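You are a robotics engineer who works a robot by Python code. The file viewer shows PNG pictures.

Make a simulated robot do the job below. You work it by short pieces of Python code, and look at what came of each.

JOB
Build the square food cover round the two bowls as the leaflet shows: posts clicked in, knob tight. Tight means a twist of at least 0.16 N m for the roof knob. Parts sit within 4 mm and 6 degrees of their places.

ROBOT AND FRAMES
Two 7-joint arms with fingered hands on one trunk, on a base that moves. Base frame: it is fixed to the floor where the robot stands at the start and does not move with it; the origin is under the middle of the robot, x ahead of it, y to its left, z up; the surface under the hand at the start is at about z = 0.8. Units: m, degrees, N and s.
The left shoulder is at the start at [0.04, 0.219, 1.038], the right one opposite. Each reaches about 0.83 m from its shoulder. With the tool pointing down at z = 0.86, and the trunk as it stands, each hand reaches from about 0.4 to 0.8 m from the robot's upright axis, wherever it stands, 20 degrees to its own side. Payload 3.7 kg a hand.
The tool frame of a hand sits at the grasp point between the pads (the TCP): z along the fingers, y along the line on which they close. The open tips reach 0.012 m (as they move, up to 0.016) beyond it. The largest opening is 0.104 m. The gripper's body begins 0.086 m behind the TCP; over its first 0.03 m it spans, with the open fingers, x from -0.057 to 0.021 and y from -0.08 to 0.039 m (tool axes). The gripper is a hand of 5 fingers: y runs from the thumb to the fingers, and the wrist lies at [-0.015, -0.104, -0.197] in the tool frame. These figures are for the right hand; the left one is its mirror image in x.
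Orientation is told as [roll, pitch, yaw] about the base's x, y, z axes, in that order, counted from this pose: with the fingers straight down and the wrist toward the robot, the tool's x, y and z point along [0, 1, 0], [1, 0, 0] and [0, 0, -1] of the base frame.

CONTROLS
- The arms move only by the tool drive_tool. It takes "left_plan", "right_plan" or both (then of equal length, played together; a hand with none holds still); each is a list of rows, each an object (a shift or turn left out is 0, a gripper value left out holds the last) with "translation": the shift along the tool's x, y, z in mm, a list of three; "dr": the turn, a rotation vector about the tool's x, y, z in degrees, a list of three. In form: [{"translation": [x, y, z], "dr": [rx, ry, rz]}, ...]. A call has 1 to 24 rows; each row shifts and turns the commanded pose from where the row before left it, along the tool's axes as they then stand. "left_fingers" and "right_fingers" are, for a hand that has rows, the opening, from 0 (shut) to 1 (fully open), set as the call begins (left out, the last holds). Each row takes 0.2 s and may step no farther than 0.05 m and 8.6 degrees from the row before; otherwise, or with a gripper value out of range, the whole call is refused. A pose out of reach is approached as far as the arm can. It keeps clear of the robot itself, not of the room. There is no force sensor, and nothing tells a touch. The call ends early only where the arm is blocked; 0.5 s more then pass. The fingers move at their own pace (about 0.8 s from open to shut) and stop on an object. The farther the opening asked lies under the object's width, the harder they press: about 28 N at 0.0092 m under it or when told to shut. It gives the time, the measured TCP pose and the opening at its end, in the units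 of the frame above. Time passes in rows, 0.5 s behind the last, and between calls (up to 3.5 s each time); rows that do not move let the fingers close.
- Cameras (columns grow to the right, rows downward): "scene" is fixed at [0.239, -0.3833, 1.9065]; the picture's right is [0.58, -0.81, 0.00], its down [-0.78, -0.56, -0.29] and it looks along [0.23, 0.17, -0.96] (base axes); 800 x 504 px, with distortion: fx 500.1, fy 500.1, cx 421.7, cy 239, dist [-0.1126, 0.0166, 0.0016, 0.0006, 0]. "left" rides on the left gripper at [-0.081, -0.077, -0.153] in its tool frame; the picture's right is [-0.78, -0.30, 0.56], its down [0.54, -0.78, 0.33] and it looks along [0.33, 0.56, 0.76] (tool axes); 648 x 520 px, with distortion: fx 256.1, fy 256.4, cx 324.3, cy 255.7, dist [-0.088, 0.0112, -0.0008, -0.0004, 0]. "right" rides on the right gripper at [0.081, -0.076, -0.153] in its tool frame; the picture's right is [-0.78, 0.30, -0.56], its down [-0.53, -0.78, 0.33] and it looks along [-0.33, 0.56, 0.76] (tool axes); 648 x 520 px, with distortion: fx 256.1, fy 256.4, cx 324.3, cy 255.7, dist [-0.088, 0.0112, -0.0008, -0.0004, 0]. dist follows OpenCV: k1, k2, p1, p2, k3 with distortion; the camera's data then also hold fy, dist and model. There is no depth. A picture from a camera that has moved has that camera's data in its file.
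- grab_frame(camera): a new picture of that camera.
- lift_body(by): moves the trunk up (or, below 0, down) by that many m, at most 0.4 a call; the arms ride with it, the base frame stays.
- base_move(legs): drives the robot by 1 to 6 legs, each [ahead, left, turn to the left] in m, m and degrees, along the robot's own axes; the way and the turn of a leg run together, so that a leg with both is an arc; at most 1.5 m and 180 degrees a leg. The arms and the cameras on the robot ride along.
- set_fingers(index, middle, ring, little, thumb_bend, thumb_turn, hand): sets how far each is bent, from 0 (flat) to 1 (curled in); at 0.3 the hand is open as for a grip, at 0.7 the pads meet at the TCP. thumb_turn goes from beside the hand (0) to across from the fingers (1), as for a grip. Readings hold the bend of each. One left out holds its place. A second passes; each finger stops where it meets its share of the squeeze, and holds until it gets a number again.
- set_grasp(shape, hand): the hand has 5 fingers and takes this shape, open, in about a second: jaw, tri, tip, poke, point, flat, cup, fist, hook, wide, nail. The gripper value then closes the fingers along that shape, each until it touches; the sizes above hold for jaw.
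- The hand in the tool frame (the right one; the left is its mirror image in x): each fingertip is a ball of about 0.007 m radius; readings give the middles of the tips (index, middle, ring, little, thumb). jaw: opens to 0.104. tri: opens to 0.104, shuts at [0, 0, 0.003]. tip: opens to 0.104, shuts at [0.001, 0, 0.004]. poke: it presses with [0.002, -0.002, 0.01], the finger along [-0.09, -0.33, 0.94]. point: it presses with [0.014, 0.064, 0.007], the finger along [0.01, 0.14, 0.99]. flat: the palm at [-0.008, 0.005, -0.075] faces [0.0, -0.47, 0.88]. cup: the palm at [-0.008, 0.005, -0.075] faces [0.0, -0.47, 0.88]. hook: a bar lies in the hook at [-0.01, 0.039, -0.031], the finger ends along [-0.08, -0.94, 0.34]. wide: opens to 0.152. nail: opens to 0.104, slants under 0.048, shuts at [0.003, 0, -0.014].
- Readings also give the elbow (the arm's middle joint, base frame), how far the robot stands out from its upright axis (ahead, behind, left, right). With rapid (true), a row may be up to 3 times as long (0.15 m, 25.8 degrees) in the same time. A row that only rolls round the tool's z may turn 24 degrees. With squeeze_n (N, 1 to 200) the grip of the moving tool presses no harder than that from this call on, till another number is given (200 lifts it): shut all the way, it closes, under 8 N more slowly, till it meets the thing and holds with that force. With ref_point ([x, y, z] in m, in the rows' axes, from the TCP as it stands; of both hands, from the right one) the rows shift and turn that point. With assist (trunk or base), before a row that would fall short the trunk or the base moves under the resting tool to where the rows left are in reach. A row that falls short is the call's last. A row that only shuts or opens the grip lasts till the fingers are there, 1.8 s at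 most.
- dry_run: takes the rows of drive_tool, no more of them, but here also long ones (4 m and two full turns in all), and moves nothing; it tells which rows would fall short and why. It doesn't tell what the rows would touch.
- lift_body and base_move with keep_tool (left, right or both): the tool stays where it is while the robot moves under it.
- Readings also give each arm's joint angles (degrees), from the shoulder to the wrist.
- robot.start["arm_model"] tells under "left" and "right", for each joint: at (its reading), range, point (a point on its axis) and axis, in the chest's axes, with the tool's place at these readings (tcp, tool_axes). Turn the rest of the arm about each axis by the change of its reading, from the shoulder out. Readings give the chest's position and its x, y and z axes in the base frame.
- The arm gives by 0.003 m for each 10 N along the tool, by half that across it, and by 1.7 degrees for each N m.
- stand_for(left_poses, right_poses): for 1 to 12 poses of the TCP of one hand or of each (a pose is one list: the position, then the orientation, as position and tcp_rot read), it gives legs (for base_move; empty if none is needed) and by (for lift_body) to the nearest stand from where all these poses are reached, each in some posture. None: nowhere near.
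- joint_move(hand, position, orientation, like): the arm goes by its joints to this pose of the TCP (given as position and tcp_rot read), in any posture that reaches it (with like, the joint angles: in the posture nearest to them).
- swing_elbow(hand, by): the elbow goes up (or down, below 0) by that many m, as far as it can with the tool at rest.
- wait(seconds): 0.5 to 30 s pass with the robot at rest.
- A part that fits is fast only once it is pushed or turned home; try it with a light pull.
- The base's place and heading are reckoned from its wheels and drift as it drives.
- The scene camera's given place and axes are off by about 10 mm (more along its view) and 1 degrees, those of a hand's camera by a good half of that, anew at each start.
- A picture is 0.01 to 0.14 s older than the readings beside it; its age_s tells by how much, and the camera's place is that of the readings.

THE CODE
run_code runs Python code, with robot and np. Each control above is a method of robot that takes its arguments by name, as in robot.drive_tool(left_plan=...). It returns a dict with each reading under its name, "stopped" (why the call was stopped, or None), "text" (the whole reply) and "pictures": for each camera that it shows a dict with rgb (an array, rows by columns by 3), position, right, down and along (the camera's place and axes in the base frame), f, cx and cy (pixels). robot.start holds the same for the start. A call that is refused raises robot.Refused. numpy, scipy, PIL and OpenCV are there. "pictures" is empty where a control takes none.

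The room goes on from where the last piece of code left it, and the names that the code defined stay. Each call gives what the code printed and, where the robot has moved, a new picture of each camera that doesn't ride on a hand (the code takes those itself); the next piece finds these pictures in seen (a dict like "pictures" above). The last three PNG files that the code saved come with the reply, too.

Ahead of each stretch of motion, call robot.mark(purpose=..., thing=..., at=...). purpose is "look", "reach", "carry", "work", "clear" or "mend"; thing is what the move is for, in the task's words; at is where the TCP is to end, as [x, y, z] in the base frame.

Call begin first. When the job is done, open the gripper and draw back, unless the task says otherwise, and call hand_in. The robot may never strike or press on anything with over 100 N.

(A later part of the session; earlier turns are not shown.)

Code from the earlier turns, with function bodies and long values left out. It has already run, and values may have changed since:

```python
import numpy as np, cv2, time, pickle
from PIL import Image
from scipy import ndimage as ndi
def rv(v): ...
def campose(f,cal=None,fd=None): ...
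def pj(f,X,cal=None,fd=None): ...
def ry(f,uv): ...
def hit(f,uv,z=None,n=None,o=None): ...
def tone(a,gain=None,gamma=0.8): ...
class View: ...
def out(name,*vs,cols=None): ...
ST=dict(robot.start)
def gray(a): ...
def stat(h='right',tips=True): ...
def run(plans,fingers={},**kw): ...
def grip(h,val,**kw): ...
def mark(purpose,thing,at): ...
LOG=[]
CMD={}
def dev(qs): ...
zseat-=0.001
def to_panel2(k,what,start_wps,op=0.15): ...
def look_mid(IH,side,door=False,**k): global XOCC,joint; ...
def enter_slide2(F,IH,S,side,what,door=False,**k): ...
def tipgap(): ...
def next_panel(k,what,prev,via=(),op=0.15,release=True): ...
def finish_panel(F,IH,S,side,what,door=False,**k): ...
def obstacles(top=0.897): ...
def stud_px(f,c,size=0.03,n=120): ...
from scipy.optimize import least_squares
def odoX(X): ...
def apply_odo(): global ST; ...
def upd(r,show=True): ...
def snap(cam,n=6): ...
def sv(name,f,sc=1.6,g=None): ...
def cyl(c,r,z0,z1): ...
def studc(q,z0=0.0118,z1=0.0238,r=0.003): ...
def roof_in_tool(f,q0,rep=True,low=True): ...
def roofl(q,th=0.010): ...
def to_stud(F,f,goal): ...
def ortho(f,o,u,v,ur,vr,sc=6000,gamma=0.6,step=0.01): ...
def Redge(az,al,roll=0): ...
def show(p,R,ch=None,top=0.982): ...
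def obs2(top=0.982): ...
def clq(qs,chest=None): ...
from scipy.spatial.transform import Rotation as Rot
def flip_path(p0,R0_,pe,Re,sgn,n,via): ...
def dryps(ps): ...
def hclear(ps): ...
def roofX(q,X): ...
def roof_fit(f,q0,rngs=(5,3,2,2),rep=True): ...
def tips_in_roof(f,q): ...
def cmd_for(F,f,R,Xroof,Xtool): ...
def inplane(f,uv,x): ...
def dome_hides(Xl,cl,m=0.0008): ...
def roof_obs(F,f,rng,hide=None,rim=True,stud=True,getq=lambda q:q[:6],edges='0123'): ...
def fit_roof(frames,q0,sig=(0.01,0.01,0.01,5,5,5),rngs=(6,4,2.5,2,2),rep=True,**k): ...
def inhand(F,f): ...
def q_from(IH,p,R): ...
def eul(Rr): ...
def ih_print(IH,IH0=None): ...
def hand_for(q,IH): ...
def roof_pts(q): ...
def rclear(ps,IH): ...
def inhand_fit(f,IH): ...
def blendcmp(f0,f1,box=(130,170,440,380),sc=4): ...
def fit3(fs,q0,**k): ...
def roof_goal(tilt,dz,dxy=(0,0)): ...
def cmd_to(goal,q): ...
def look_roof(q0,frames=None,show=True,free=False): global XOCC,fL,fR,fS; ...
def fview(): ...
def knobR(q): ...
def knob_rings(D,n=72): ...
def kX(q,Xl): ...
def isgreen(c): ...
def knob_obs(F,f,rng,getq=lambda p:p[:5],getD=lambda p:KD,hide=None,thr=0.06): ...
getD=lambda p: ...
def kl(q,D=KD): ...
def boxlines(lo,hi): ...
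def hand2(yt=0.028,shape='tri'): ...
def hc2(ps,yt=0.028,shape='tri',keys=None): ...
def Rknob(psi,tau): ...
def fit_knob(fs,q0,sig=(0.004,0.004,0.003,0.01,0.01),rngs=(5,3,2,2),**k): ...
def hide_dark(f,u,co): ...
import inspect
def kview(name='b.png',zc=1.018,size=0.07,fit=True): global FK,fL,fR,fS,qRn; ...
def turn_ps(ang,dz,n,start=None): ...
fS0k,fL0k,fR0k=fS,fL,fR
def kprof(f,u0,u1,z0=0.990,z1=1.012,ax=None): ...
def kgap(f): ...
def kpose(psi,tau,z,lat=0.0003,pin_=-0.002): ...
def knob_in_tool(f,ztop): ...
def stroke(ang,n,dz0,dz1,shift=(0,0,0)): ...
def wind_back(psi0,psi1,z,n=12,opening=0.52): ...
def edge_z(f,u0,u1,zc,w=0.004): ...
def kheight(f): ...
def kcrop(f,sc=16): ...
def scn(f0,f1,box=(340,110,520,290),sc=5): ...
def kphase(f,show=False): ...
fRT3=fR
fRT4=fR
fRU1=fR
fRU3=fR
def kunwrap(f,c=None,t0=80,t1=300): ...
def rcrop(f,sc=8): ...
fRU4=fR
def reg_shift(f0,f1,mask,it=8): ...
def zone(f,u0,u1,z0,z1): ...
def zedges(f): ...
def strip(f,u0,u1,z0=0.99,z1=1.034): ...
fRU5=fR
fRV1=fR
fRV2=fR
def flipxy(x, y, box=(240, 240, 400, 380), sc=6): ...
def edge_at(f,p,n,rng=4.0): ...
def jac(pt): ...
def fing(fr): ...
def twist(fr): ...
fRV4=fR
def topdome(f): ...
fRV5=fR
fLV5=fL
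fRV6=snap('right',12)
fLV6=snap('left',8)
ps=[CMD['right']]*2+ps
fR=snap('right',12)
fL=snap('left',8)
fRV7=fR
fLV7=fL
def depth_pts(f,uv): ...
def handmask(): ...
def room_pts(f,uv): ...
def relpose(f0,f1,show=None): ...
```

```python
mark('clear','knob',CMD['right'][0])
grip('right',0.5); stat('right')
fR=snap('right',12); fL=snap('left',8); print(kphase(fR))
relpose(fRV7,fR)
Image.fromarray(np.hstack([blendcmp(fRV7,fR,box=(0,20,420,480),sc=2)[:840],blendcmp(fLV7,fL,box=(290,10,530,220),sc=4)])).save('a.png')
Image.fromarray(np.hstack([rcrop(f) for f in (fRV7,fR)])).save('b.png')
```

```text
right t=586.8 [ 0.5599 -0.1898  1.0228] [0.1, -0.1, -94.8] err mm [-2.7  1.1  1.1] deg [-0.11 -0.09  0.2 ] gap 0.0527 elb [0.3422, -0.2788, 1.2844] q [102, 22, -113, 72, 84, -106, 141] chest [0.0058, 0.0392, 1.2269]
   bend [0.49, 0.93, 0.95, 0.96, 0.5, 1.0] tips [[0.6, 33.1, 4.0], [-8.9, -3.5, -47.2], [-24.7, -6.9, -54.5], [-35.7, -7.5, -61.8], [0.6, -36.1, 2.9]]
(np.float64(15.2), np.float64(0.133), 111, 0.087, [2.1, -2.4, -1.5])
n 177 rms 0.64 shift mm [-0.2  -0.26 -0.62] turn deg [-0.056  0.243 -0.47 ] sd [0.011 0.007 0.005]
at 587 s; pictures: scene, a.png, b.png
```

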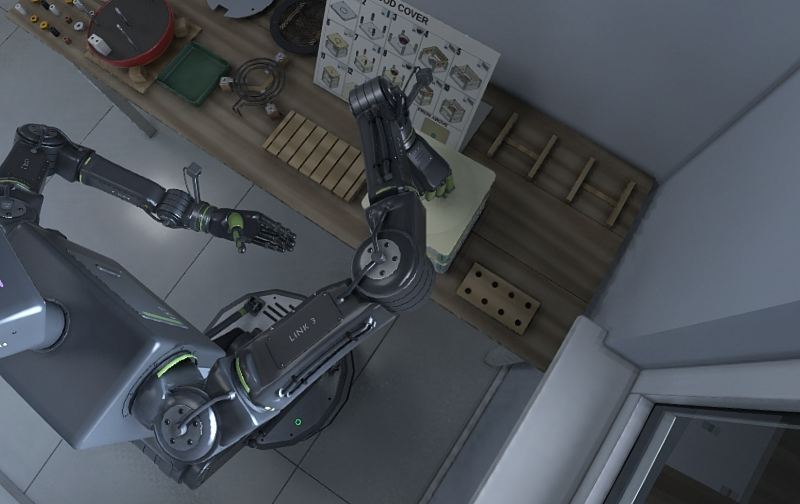

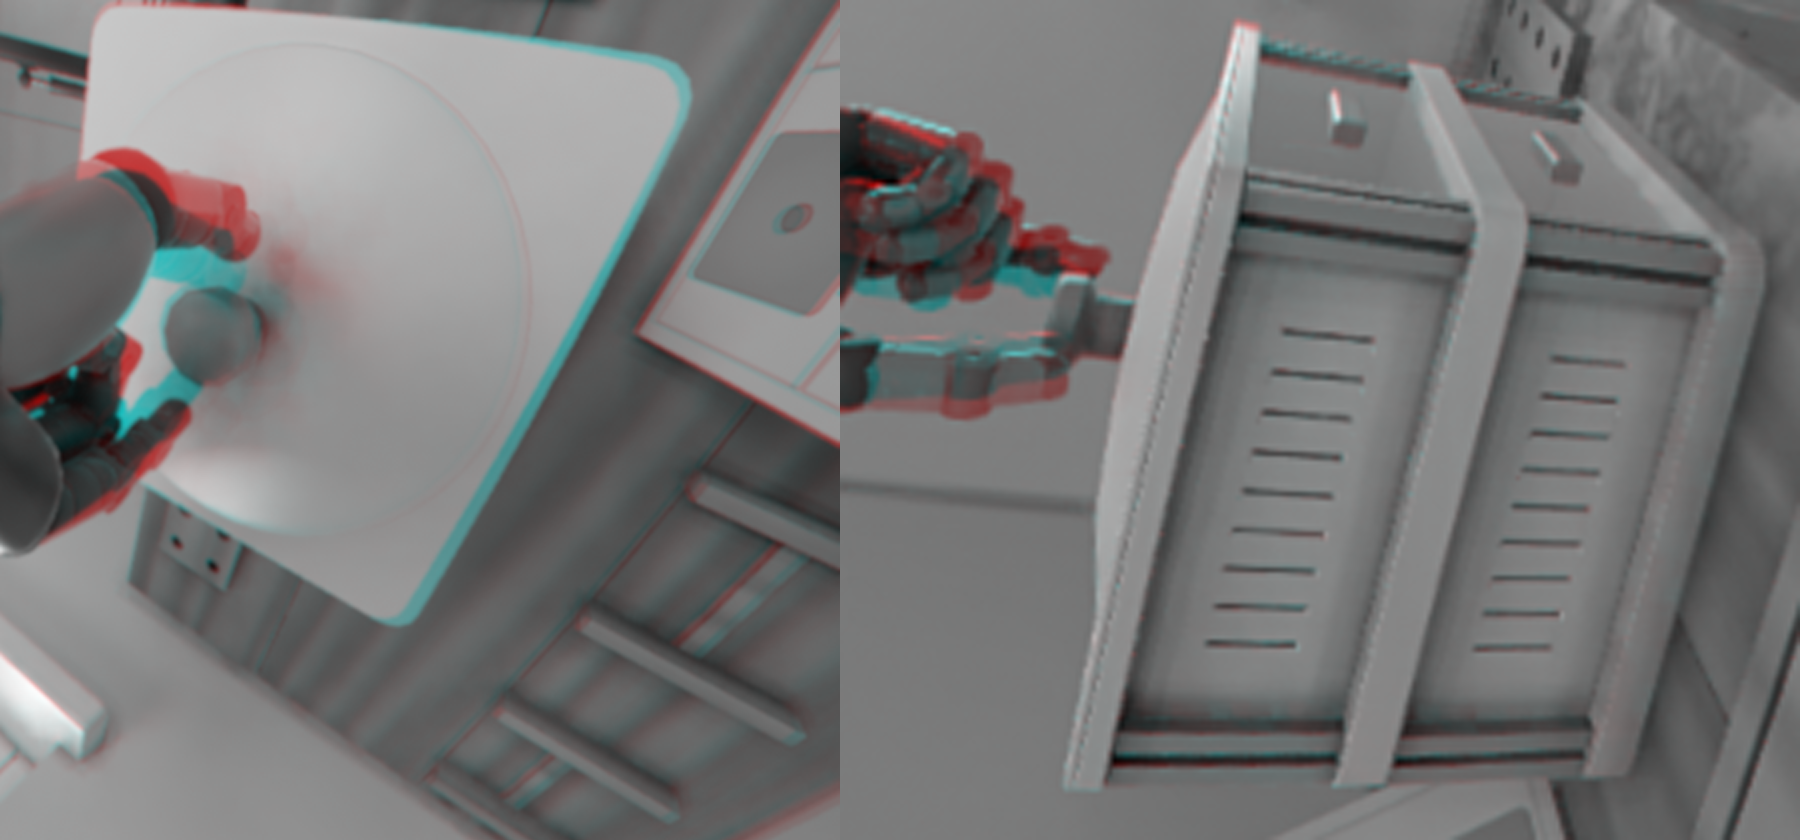

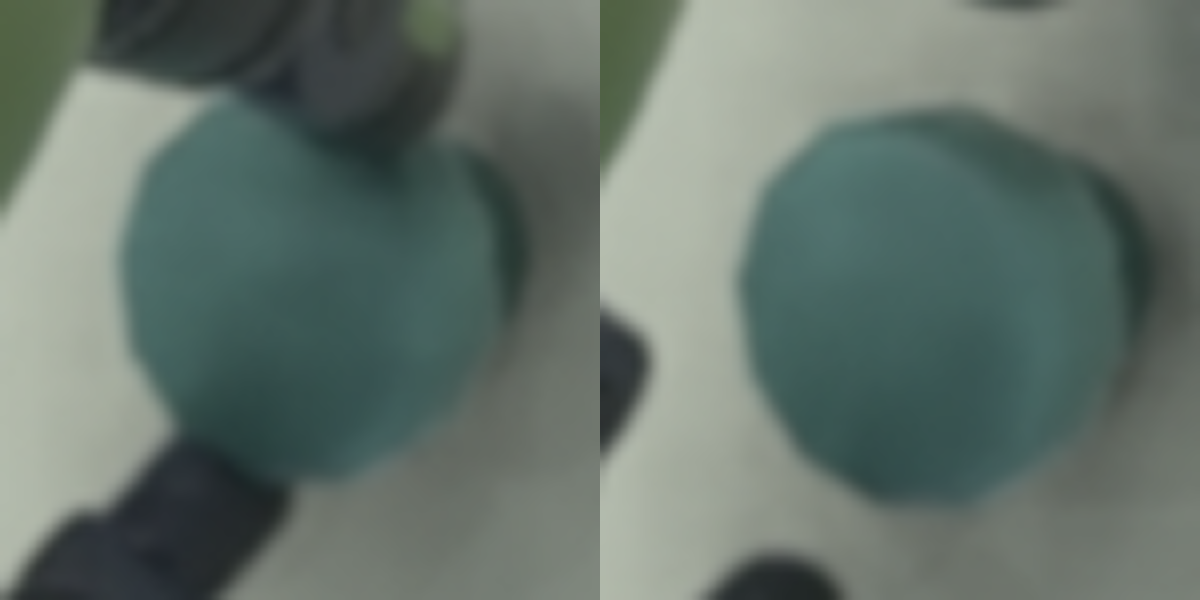

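```python
fRW=fR; fLW=fL
print([np.round(l['right_joint angles'],1).tolist() for l in LOG[-2:]])
AXK=np.array([0.5642,-0.1892,0])
p0_,_=CMD['right']; pA,_=kpose(-95,0,1.0222,lat=0.0,pin_=-0.0016); d0=p0_-pA
ps=[]
for t in (0.2,0.5,0.8,1.0):
    p,R=kpose(-95+45*t,0,1.0222,lat=0.0,pin_=-0.0016); ps.append((p+d0*(1-t),R))
mark('reach','knob',ps[-1][0])
r=run({'right':ps},{'right':0.44}); stat('right')
fR=snap('right',8); fL=snap('left'); print(kphase(fR)); print(ST['right_position'][2])
Image.fromarray(np.hstack([rcrop(f) for f in (fRW,fR)])).save('b.png'); Image.fromarray(np.hstack([kcrop(f) for f in (fLV5,fL)])).save('a.png')
```

```text
[[102.5, 21.5, -112.9, 72.5, 83.5, -105.6, 141.0], [102.3, 21.6, -112.8, 72.4, 83.7, -105.7, 141.1]]
right t=588.1 [ 0.5621 -0.1898  1.0232] [0.1, -0.3, -49.7] err mm [-3.1  0.6  1. ] deg [-0.16 -0.27  0.3 ] gap 0.046 elb [0.3047, -0.3425, 1.3018] q [107, 34, -115, 96, 67, -86, 112] chest [0.006399999999999989, 0.0394, 1.2254]
   bend [0.52, 0.93, 0.95, 0.96, 0.52, 1.0] tips [[0.1, 29.6, 3.8], [-8.9, -3.5, -47.2], [-24.7, -6.9, -54.5], [-35.7, -7.6, -61.6], [0.0, -31.3, 2.9]]
(np.float64(29.1), np.float64(0.168), 111, 0.061, [2.1, -0.9, -1.5])
1.0232
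at 588 s; pictures: scene, b.png, a.png
```

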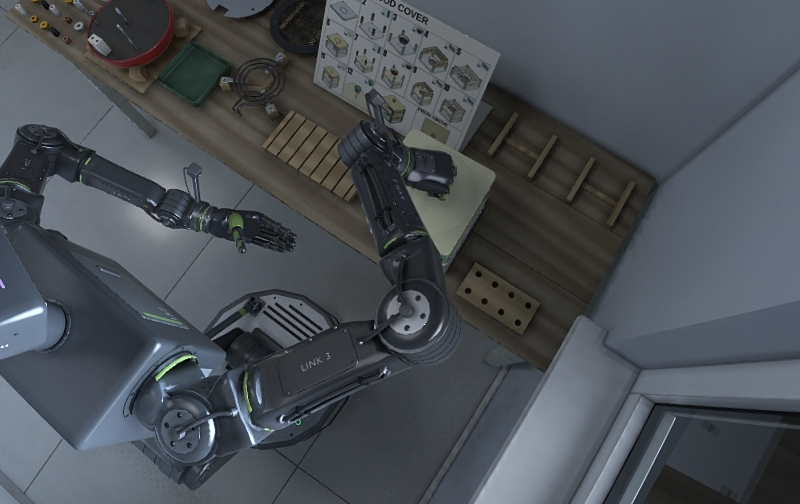

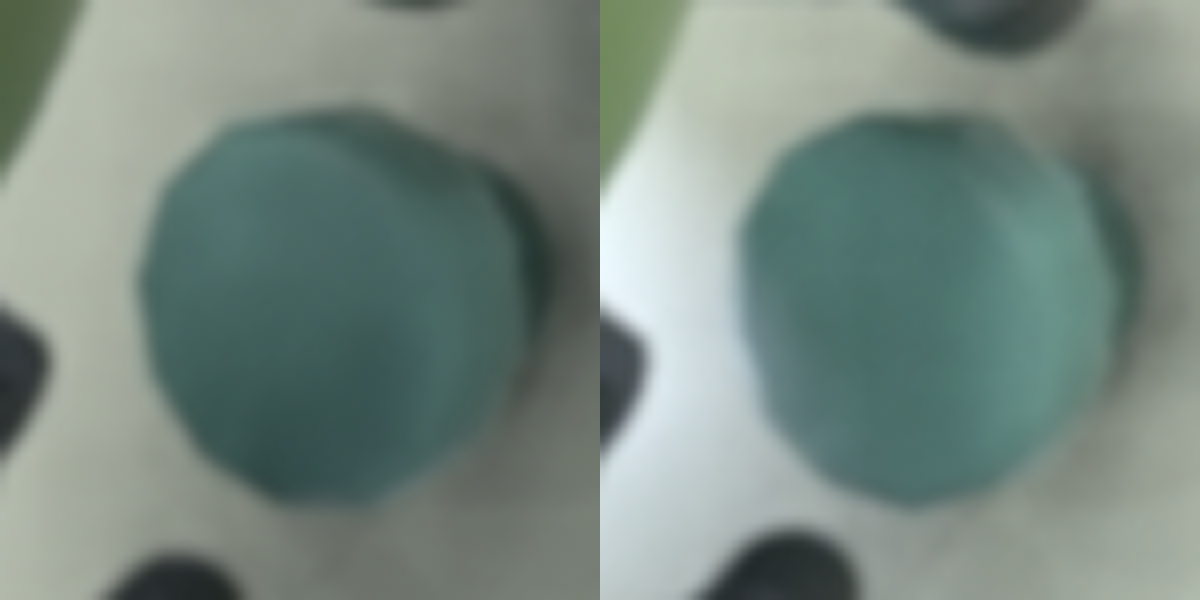

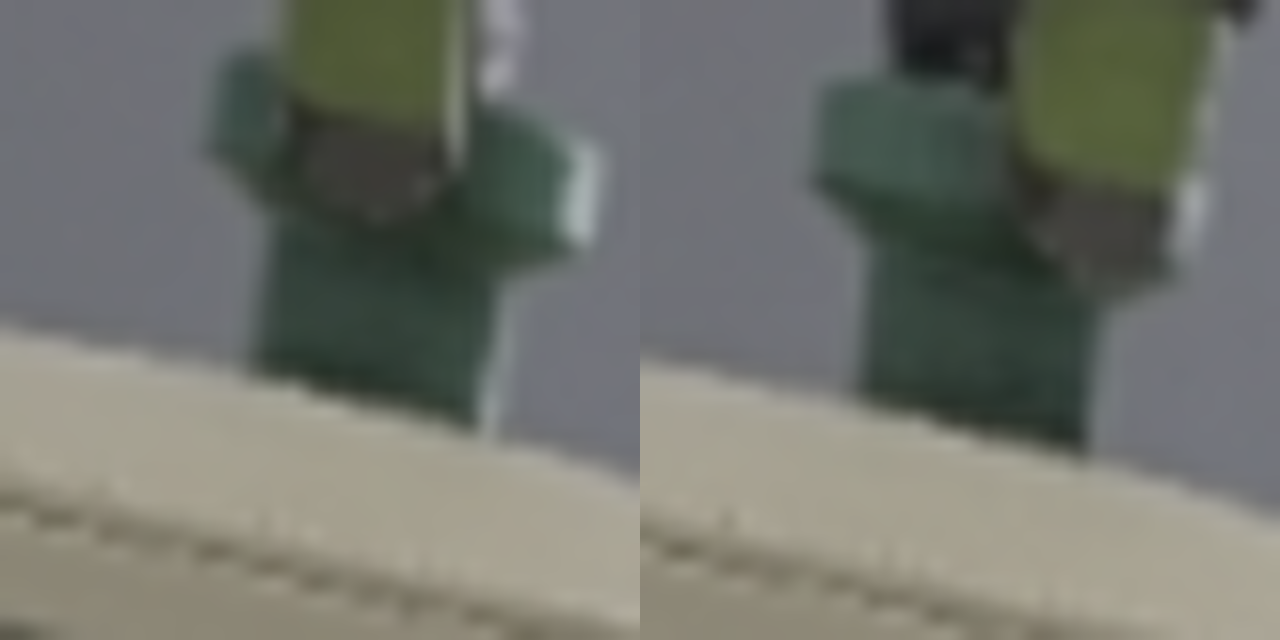

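```python
pc_,Rc_=CMD['right']; dd=Rc_@np.array([0.0016,0.0005,0.0])
r=run({'right':[(pc_+dd,Rc_),(pc_+dd,Rc_)]},{'right':0.38}); stat('right')
fRX=snap('right',8); fLX=snap('left'); print(kphase(fRX)); relpose(fR,fRX)
```

```text
right t=589.0 [ 0.5638 -0.1898  1.024 ] [0.1, -0.3, -49.9] err mm [-3.  -0.   1.8] deg [-0.17 -0.27  0.1 ] gap 0.0367 elb [0.3069, -0.3445, 1.2999] q [107, 34, -115, 95, 68, -86, 112] chest [0.0063, 0.0397, 1.2254]
   bend [0.55, 0.93, 0.95, 0.96, 0.56, 1.0] tips [[-0.2, 25.6, 3.6], [-8.9, -3.5, -47.2], [-25.5, -6.9, -56.2], [-37.0, -8.2, -61.6], [0.0, -27.1, 2.8]]
(np.float64(27.1), np.float64(0.213), 104, 0.047, [0.3, -1.0, -1.5])
n 157 rms 0.57 shift mm [ 2.46  0.14 -0.01] turn deg [ 0.046  0.011 -0.221] sd [0.005 0.018 0.007]
at 589 s; pictures: scene
```

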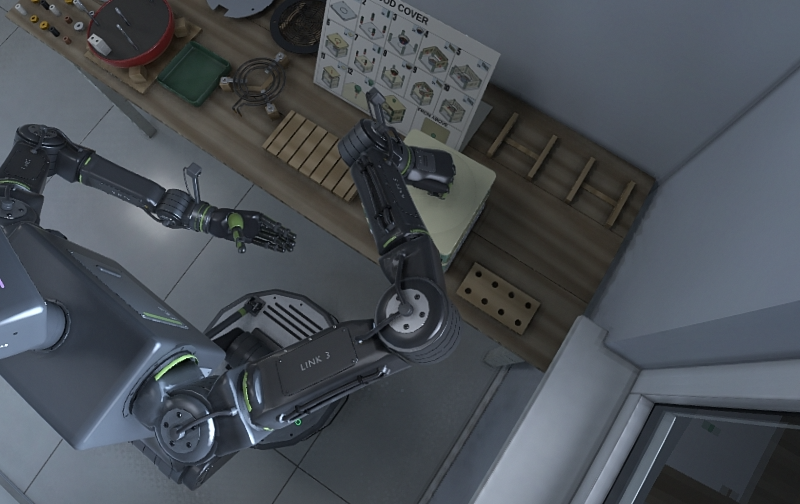

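```python
pc_,Rc_=CMD['right']; AXK=pc_+Rc_@np.array([0.0002,-0.0014,0]); AXK[2]=0
mark('work','knob',pc_-[0,0,0.0012])
grip('right',0.0,squeeze_n=20); stat('right')
fRY0=snap('right',10); fLY0=snap('left'); print(kphase(fRY0),np.round(twist(fRY0),2)); relpose(fRX,fRY0)
ps=turn_ps(-10,0,4); ps=[(p-[0,0,0.0012],R) for p,R in ps]; ps+=[ps[-1]]*2
r=run({'right':ps}); stat('right')
fR=snap('right',10); fL=snap('left',8); print(kphase(fR),np.round(twist(fR),2)); relpose(fRY0,fR)
Image.fromarray(np.hstack([blendcmp(fRY0,fR,box=(240,240,400,380),sc=6),blendcmp(fLY0,fL,box=(290,10,530,220),sc=4)])).save('a.png')
Image.fromarray(np.hstack([rcrop(f) for f in (fRX,fRY0,fR)])).save('b.png')
```

```text
right t=589.9 [ 0.5638 -0.1902  1.0237] [0.1, -0.3, -49.9] err mm [-3.  -0.4  1.5] deg [-0.17 -0.27  0.1 ] gap 0.0272 elb [0.3082, -0.3435, 1.301] q [107, 34, -115, 95, 68, -86, 112] chest [0.006500000000000006, 0.0394, 1.2254]
   bend [0.6, 0.94, 0.97, 0.97, 0.59, 1.0] tips [[0.6, 19.3, 3.6], [-8.9, -3.8, -49.1], [-25.2, -7.0, -58.3], [-35.9, -8.5, -64.3], [-0.3, -21.9, 2.1]]
(np.float64(25.4), np.float64(0.234), 69, 0.137, [0.5, -1.1, -1.5]) [-0.24  0.4   0.7 ]
n 158 rms 0.58 shift mm [ 0.17 -0.59 -0.25] turn deg [-0.005  0.049 -0.027] sd [0.005 0.005 0.003]
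right t=591.3 [ 0.5647 -0.1895  1.0237] [0.2, -0.1, -59.8] err mm [-1.9  0.4  2.7] deg [ 0.01 -0.22  0.2 ] gap 0.0234 elb [0.3162, -0.3265, 1.3005] q [106, 31, -115, 90, 71, -91, 119] chest [0.00520000000000001, 0.0386, 1.2269]
   bend [0.6, 1.0, 1.0, 1.0, 0.59, 1.0] tips [[-0.1, 19.1, 3.8], [-8.4, -3.1, -58.9], [-25.5, -3.7, -65.3], [-36.7, -5.0, -70.9], [-2.9, -21.0, 2.8]]
(np.float64(21.7), np.float64(0.078), 62, 0.041, [-0.9, -1.6, -1.5]) [-0.44 -1.41  1.57]
n 60 rms 0.53 shift mm [0.62 0.76 0.6 ] turn deg [ 0.146  0.055 -9.928] sd [0.02  0.073 0.015]
at 591 s; pictures: scene, a.png, b.png
```

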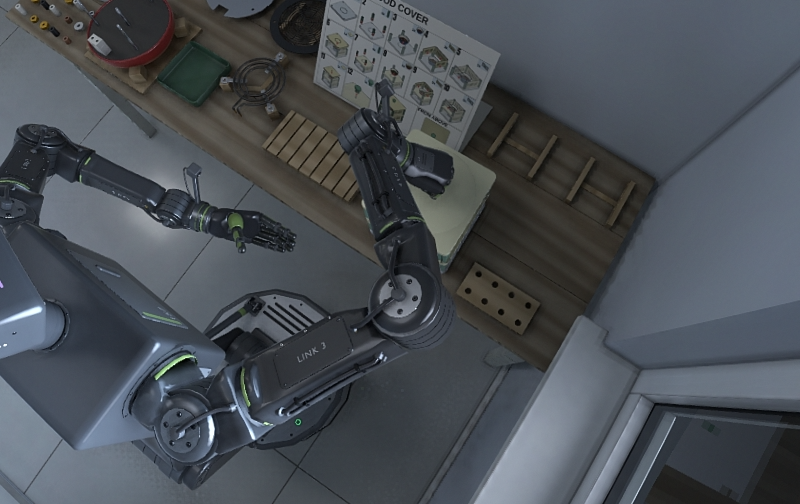

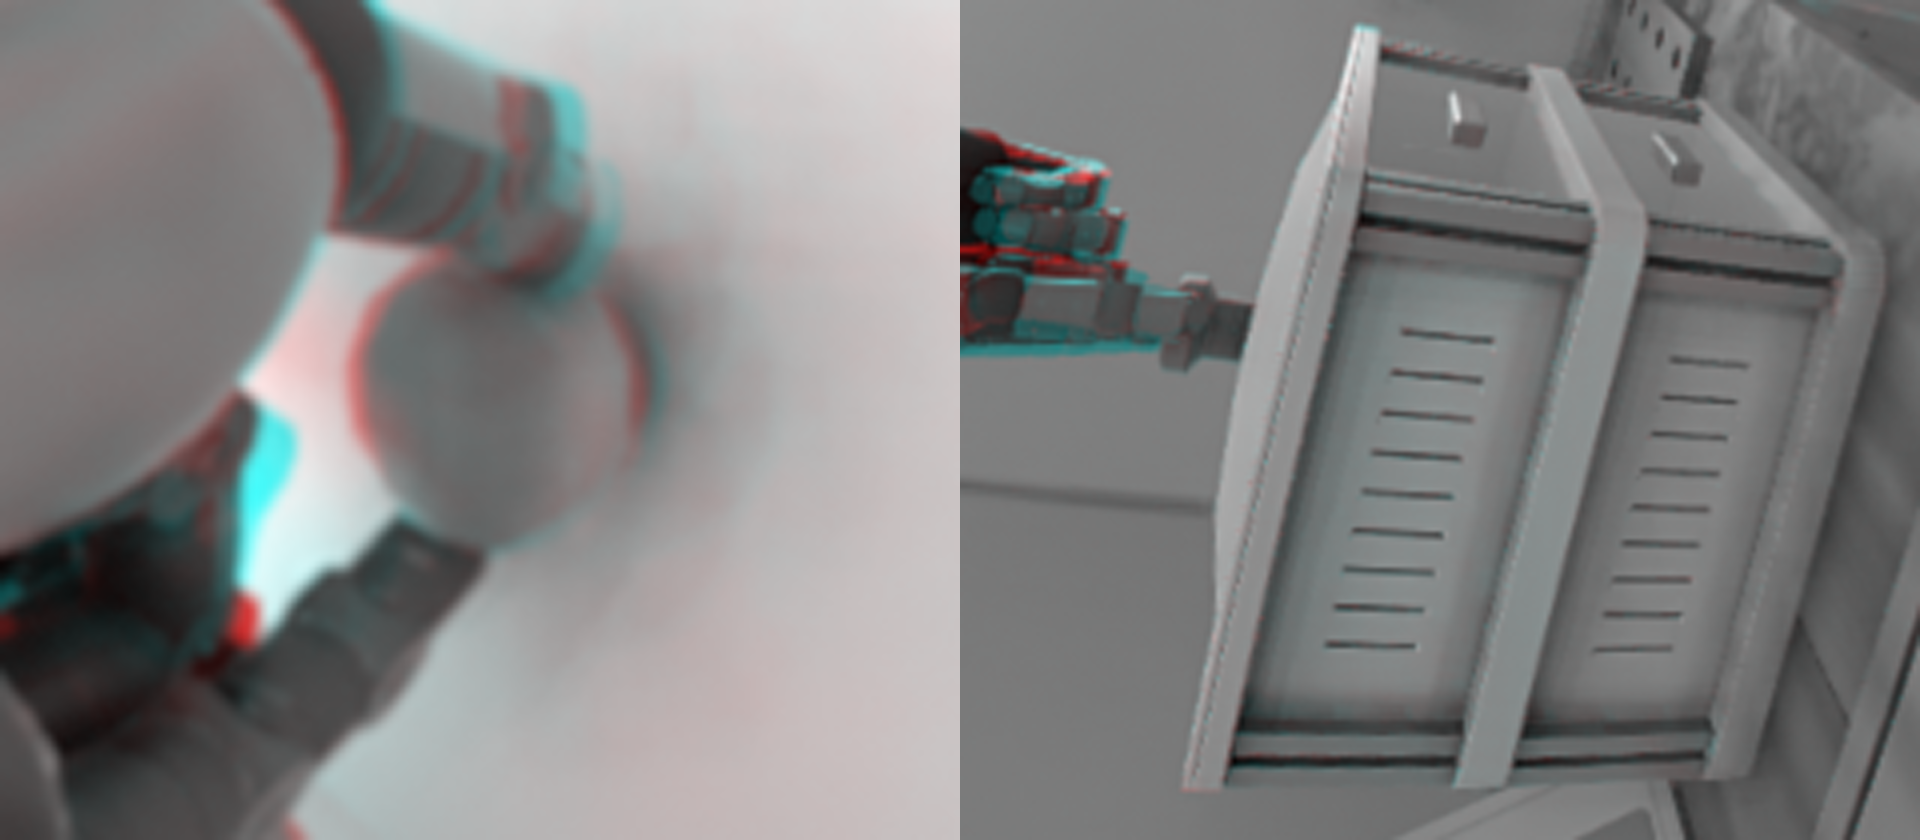

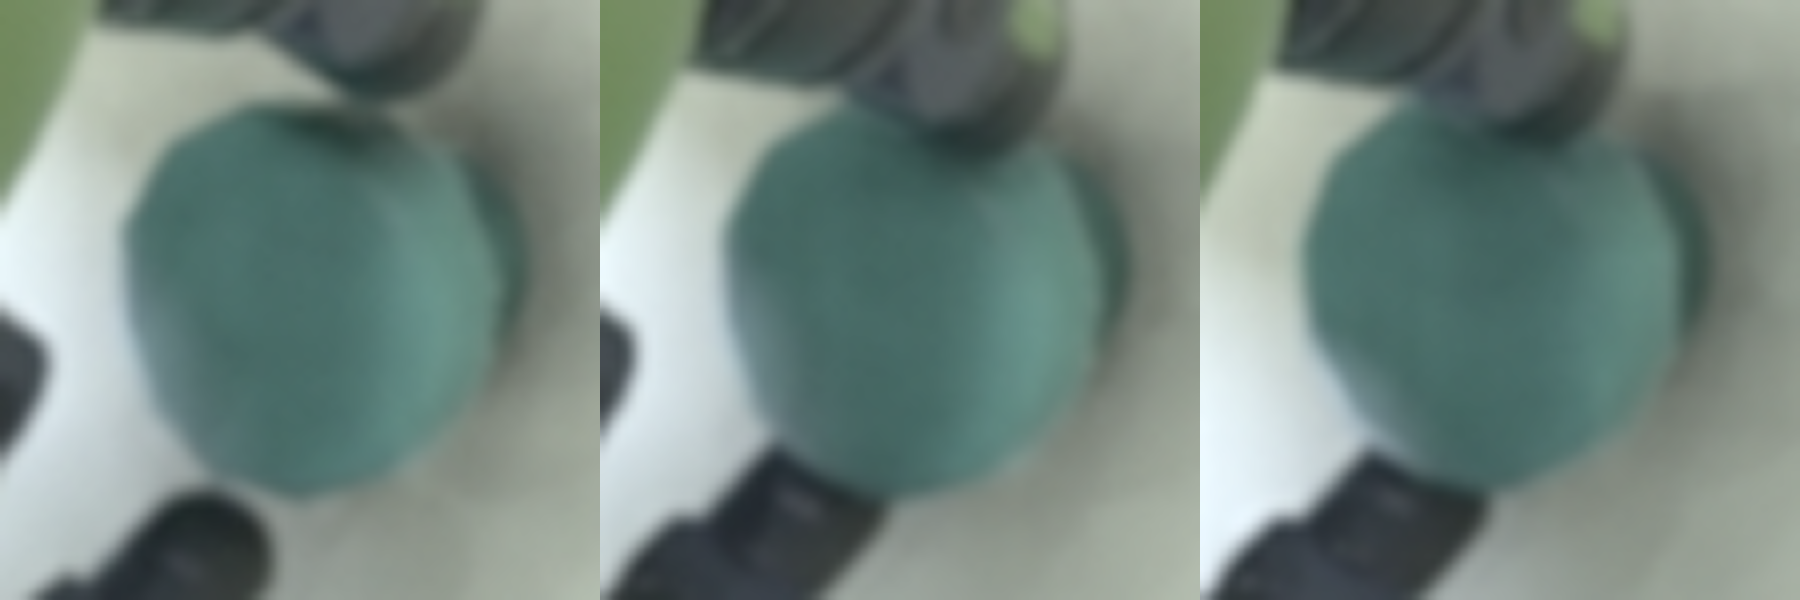

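```python
fRY1=fR; fLY1=fL
ps=turn_ps(-10,0,4); ps+=[ps[-1]]*2
r=run({'right':ps}); stat('right')
fR=snap('right',10); fL=snap('left',8); print(kphase(fR),np.round(twist(fR),2)); relpose(fRY1,fR)
Image.fromarray(np.hstack([blendcmp(fRY1,fR,box=(240,240,400,380),sc=6),blendcmp(fLY0,fL,box=(290,10,530,220),sc=4)])).save('a.png')
Image.fromarray(np.hstack([rcrop(f) for f in (fRY0,fRY1,fR)])).save('b.png')
```

```text
right t=593.0 [ 0.5625 -0.1908  1.0243] [0.1, -0.2, -69.2] err mm [-3.8 -0.8  3.3] deg [-0.15 -0.16  0.8 ] gap 0.0235 elb [0.3224, -0.3103, 1.2973] q [105, 28, -114, 86, 74, -96, 125] chest [0.004899999999999988, 0.0385, 1.2269]
   bend [0.61, 1.0, 1.0, 1.0, 0.59, 1.0] tips [[-0.1, 19.1, 3.8], [-8.4, -3.1, -58.9], [-25.0, -3.7, -65.3], [-36.7, -5.0, -70.9], [0.0, -21.1, 2.9]]
(np.float64(14.5), np.float64(0.118), 71, 0.13, [3.2, -1.7, -1.5]) [-0.62  0.12  1.47]
n 94 rms 0.73 shift mm [-0.43 -0.83 -1.03] turn deg [-0.056  0.032 -9.318] sd [0.02  0.022 0.014]
at 593 s; pictures: scene, a.png, b.png
```

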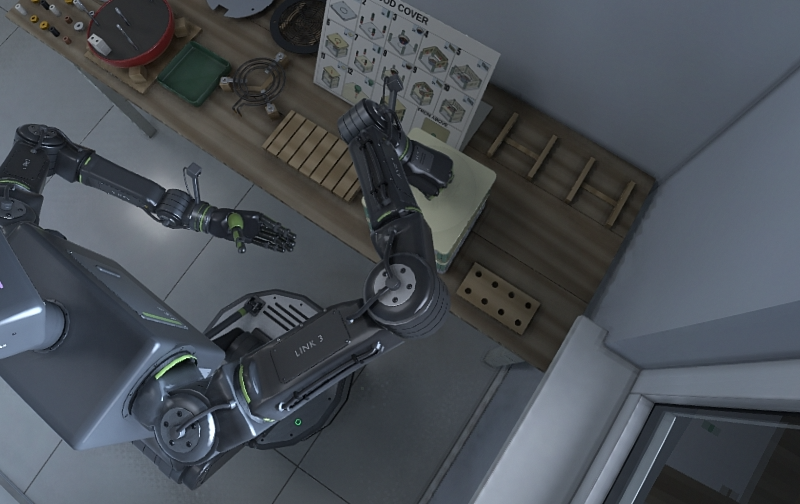

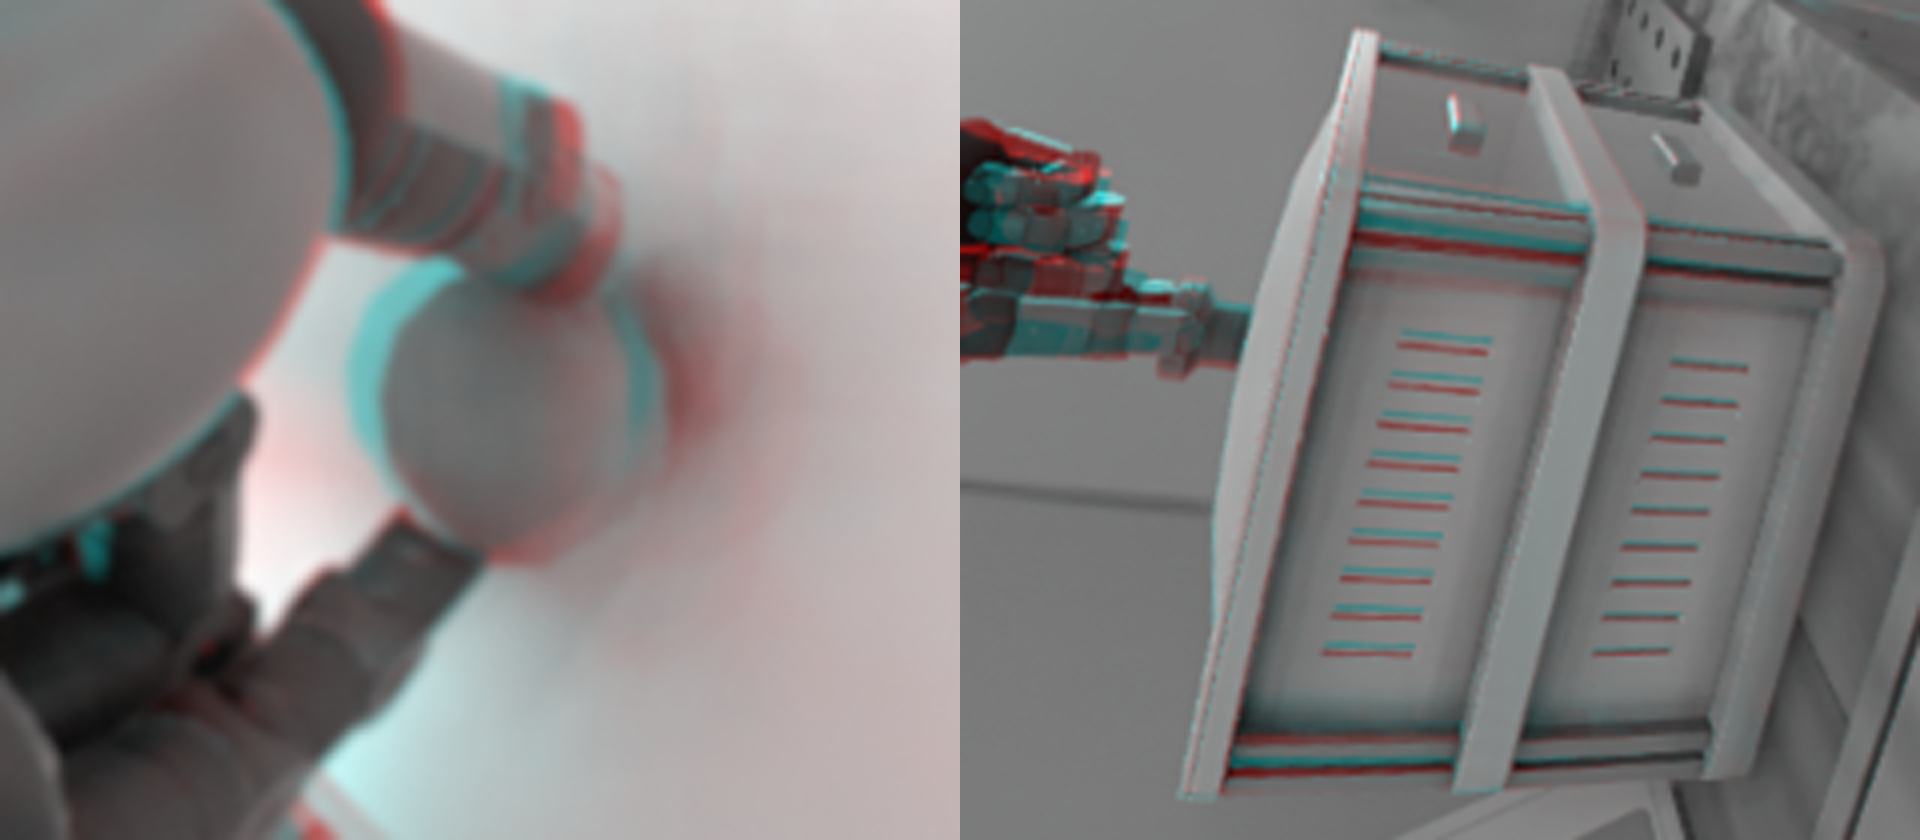

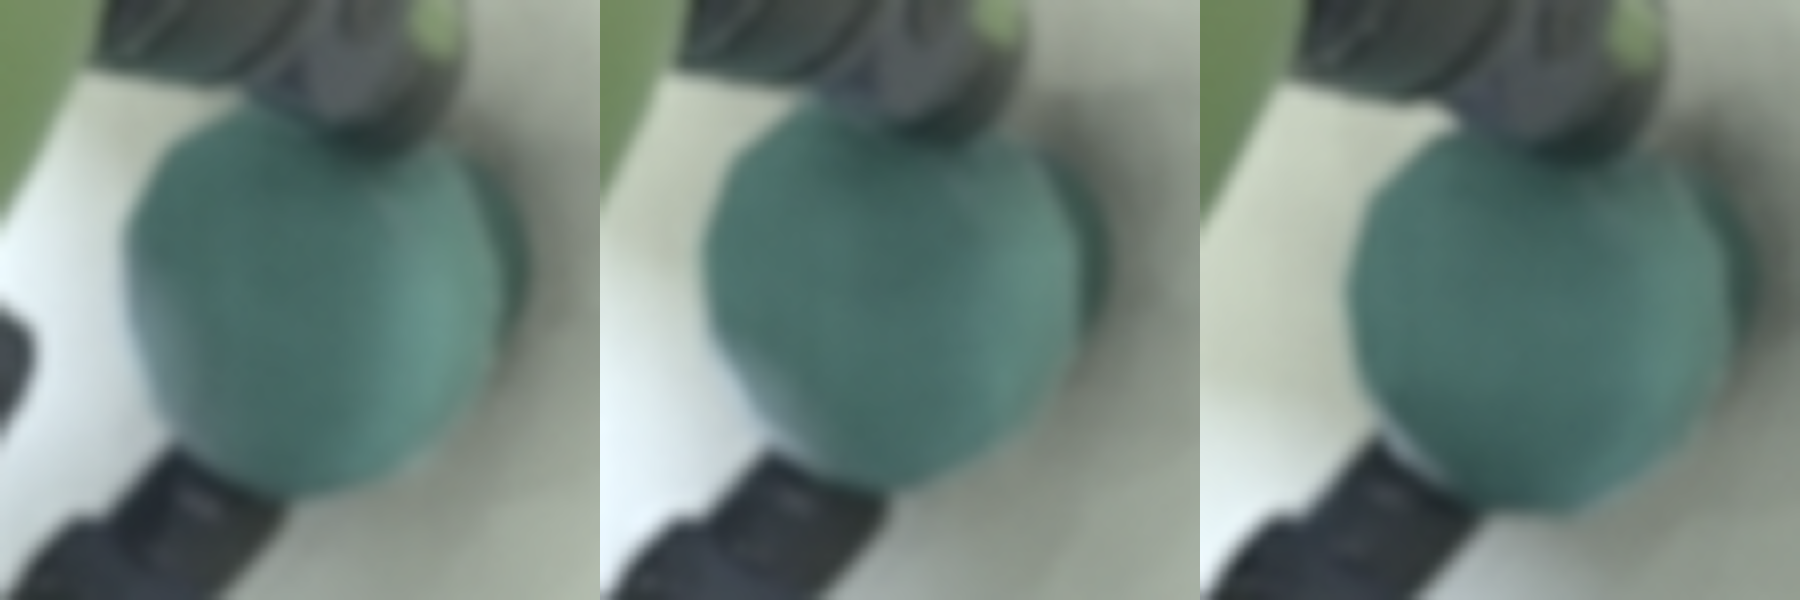

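```python
fRY2=fR; fLY2=fL; fSY2=snap('scene')
mark('clear','knob',CMD['right'][0]+[0,0,0.06])
grip('right',0.6); stat('right')
fR=snap('right',12); fL=snap('left',10); fS=snap('scene'); print(kphase(fR))
relpose(fRY2,fR)
Image.fromarray(np.hstack([blendcmp(fLY2,fL,box=(290,10,530,220),sc=4),blendcmp(fL0k,fL,box=(290,10,530,220),sc=4)])).save('a.png')
Image.fromarray(np.hstack([rcrop(f) for f in (fRX,fRY2,fR)])).save('b.png')
```

```text
right t=594.6 [ 0.5635 -0.1888  1.023 ] [0.1, -0.2, -69.8] err mm [-2.8  1.2  2. ] deg [-0.15 -0.16  0.2 ] gap 0.0646 elb [0.3246, -0.3117, 1.2958] q [105, 28, -114, 86, 74, -96, 126] chest [0.005700000000000011, 0.0385, 1.2269]
   bend [0.45, 0.93, 0.96, 0.97, 0.45, 1.0] tips [[-0.3, 38.4, 4.2], [-7.8, -3.0, -46.8], [-25.1, -5.2, -56.7], [-37.4, -8.2, -63.2], [-0.1, -39.2, 3.2]]
(np.float64(13.7), np.float64(0.17), 111, 0.078, [1.2, -1.8, -1.5])
n 180 rms 0.99 shift mm [1.61 0.45 0.9 ] turn deg [-0.143  0.048 -0.708] sd [0.009 0.005 0.005]
at 595 s; pictures: scene, a.png, b.png
```

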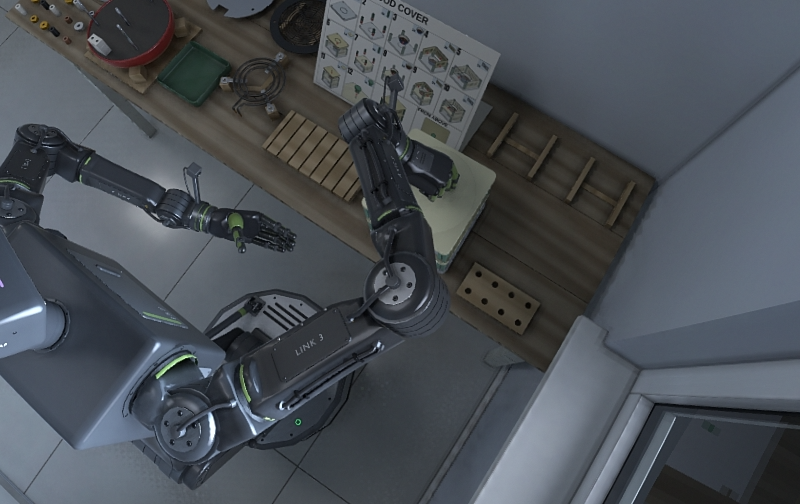

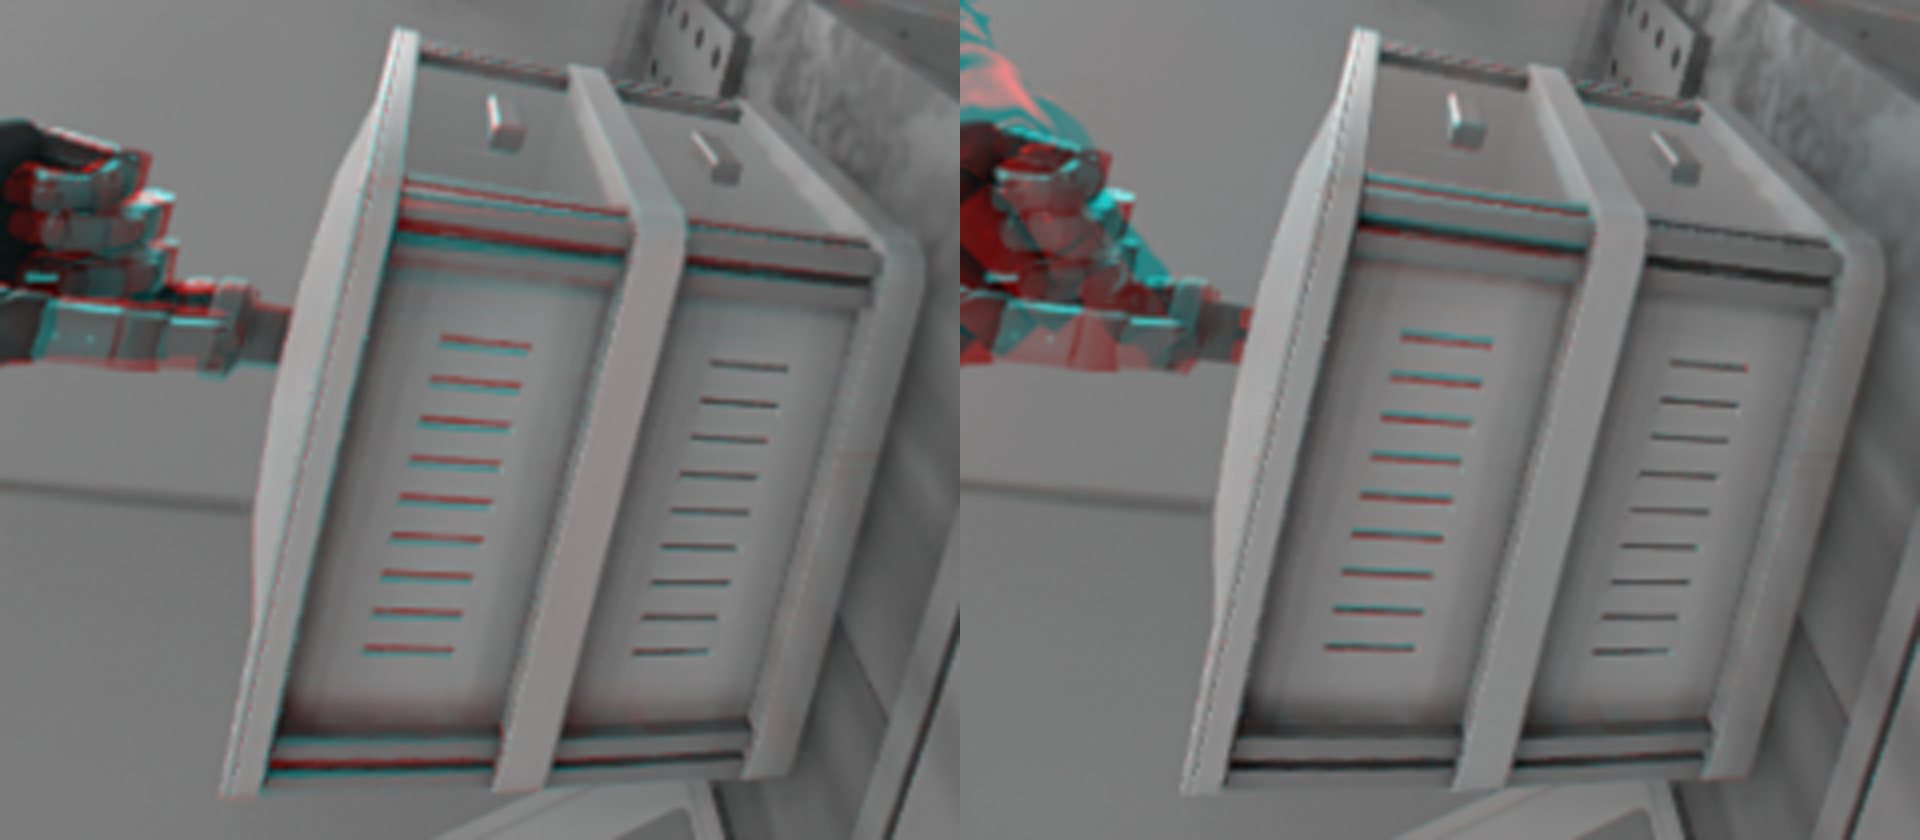

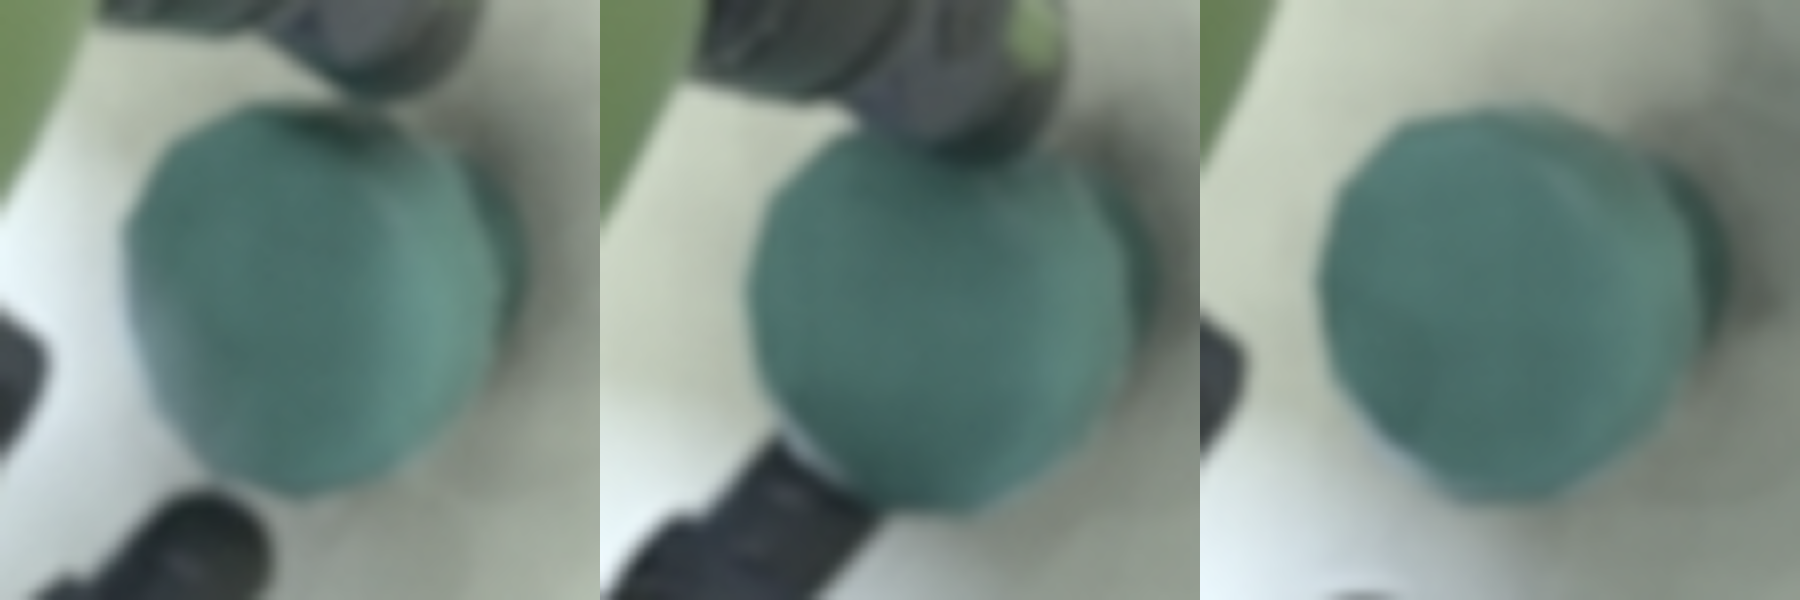

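```python
fLZ=fL
print(zseat if np.size(zseat)<5 else '')
def tcrop(f,c=(0.563,-0.19,0.9),size=0.30): return View(f,np.array(c),size,N=950,gamma=0.75,sharp=0.5)
out('a.png',tcrop(fL0k),tcrop(fLZ))
```

```text
0.9675989011335127
at 595 s; pictures: a.png
```

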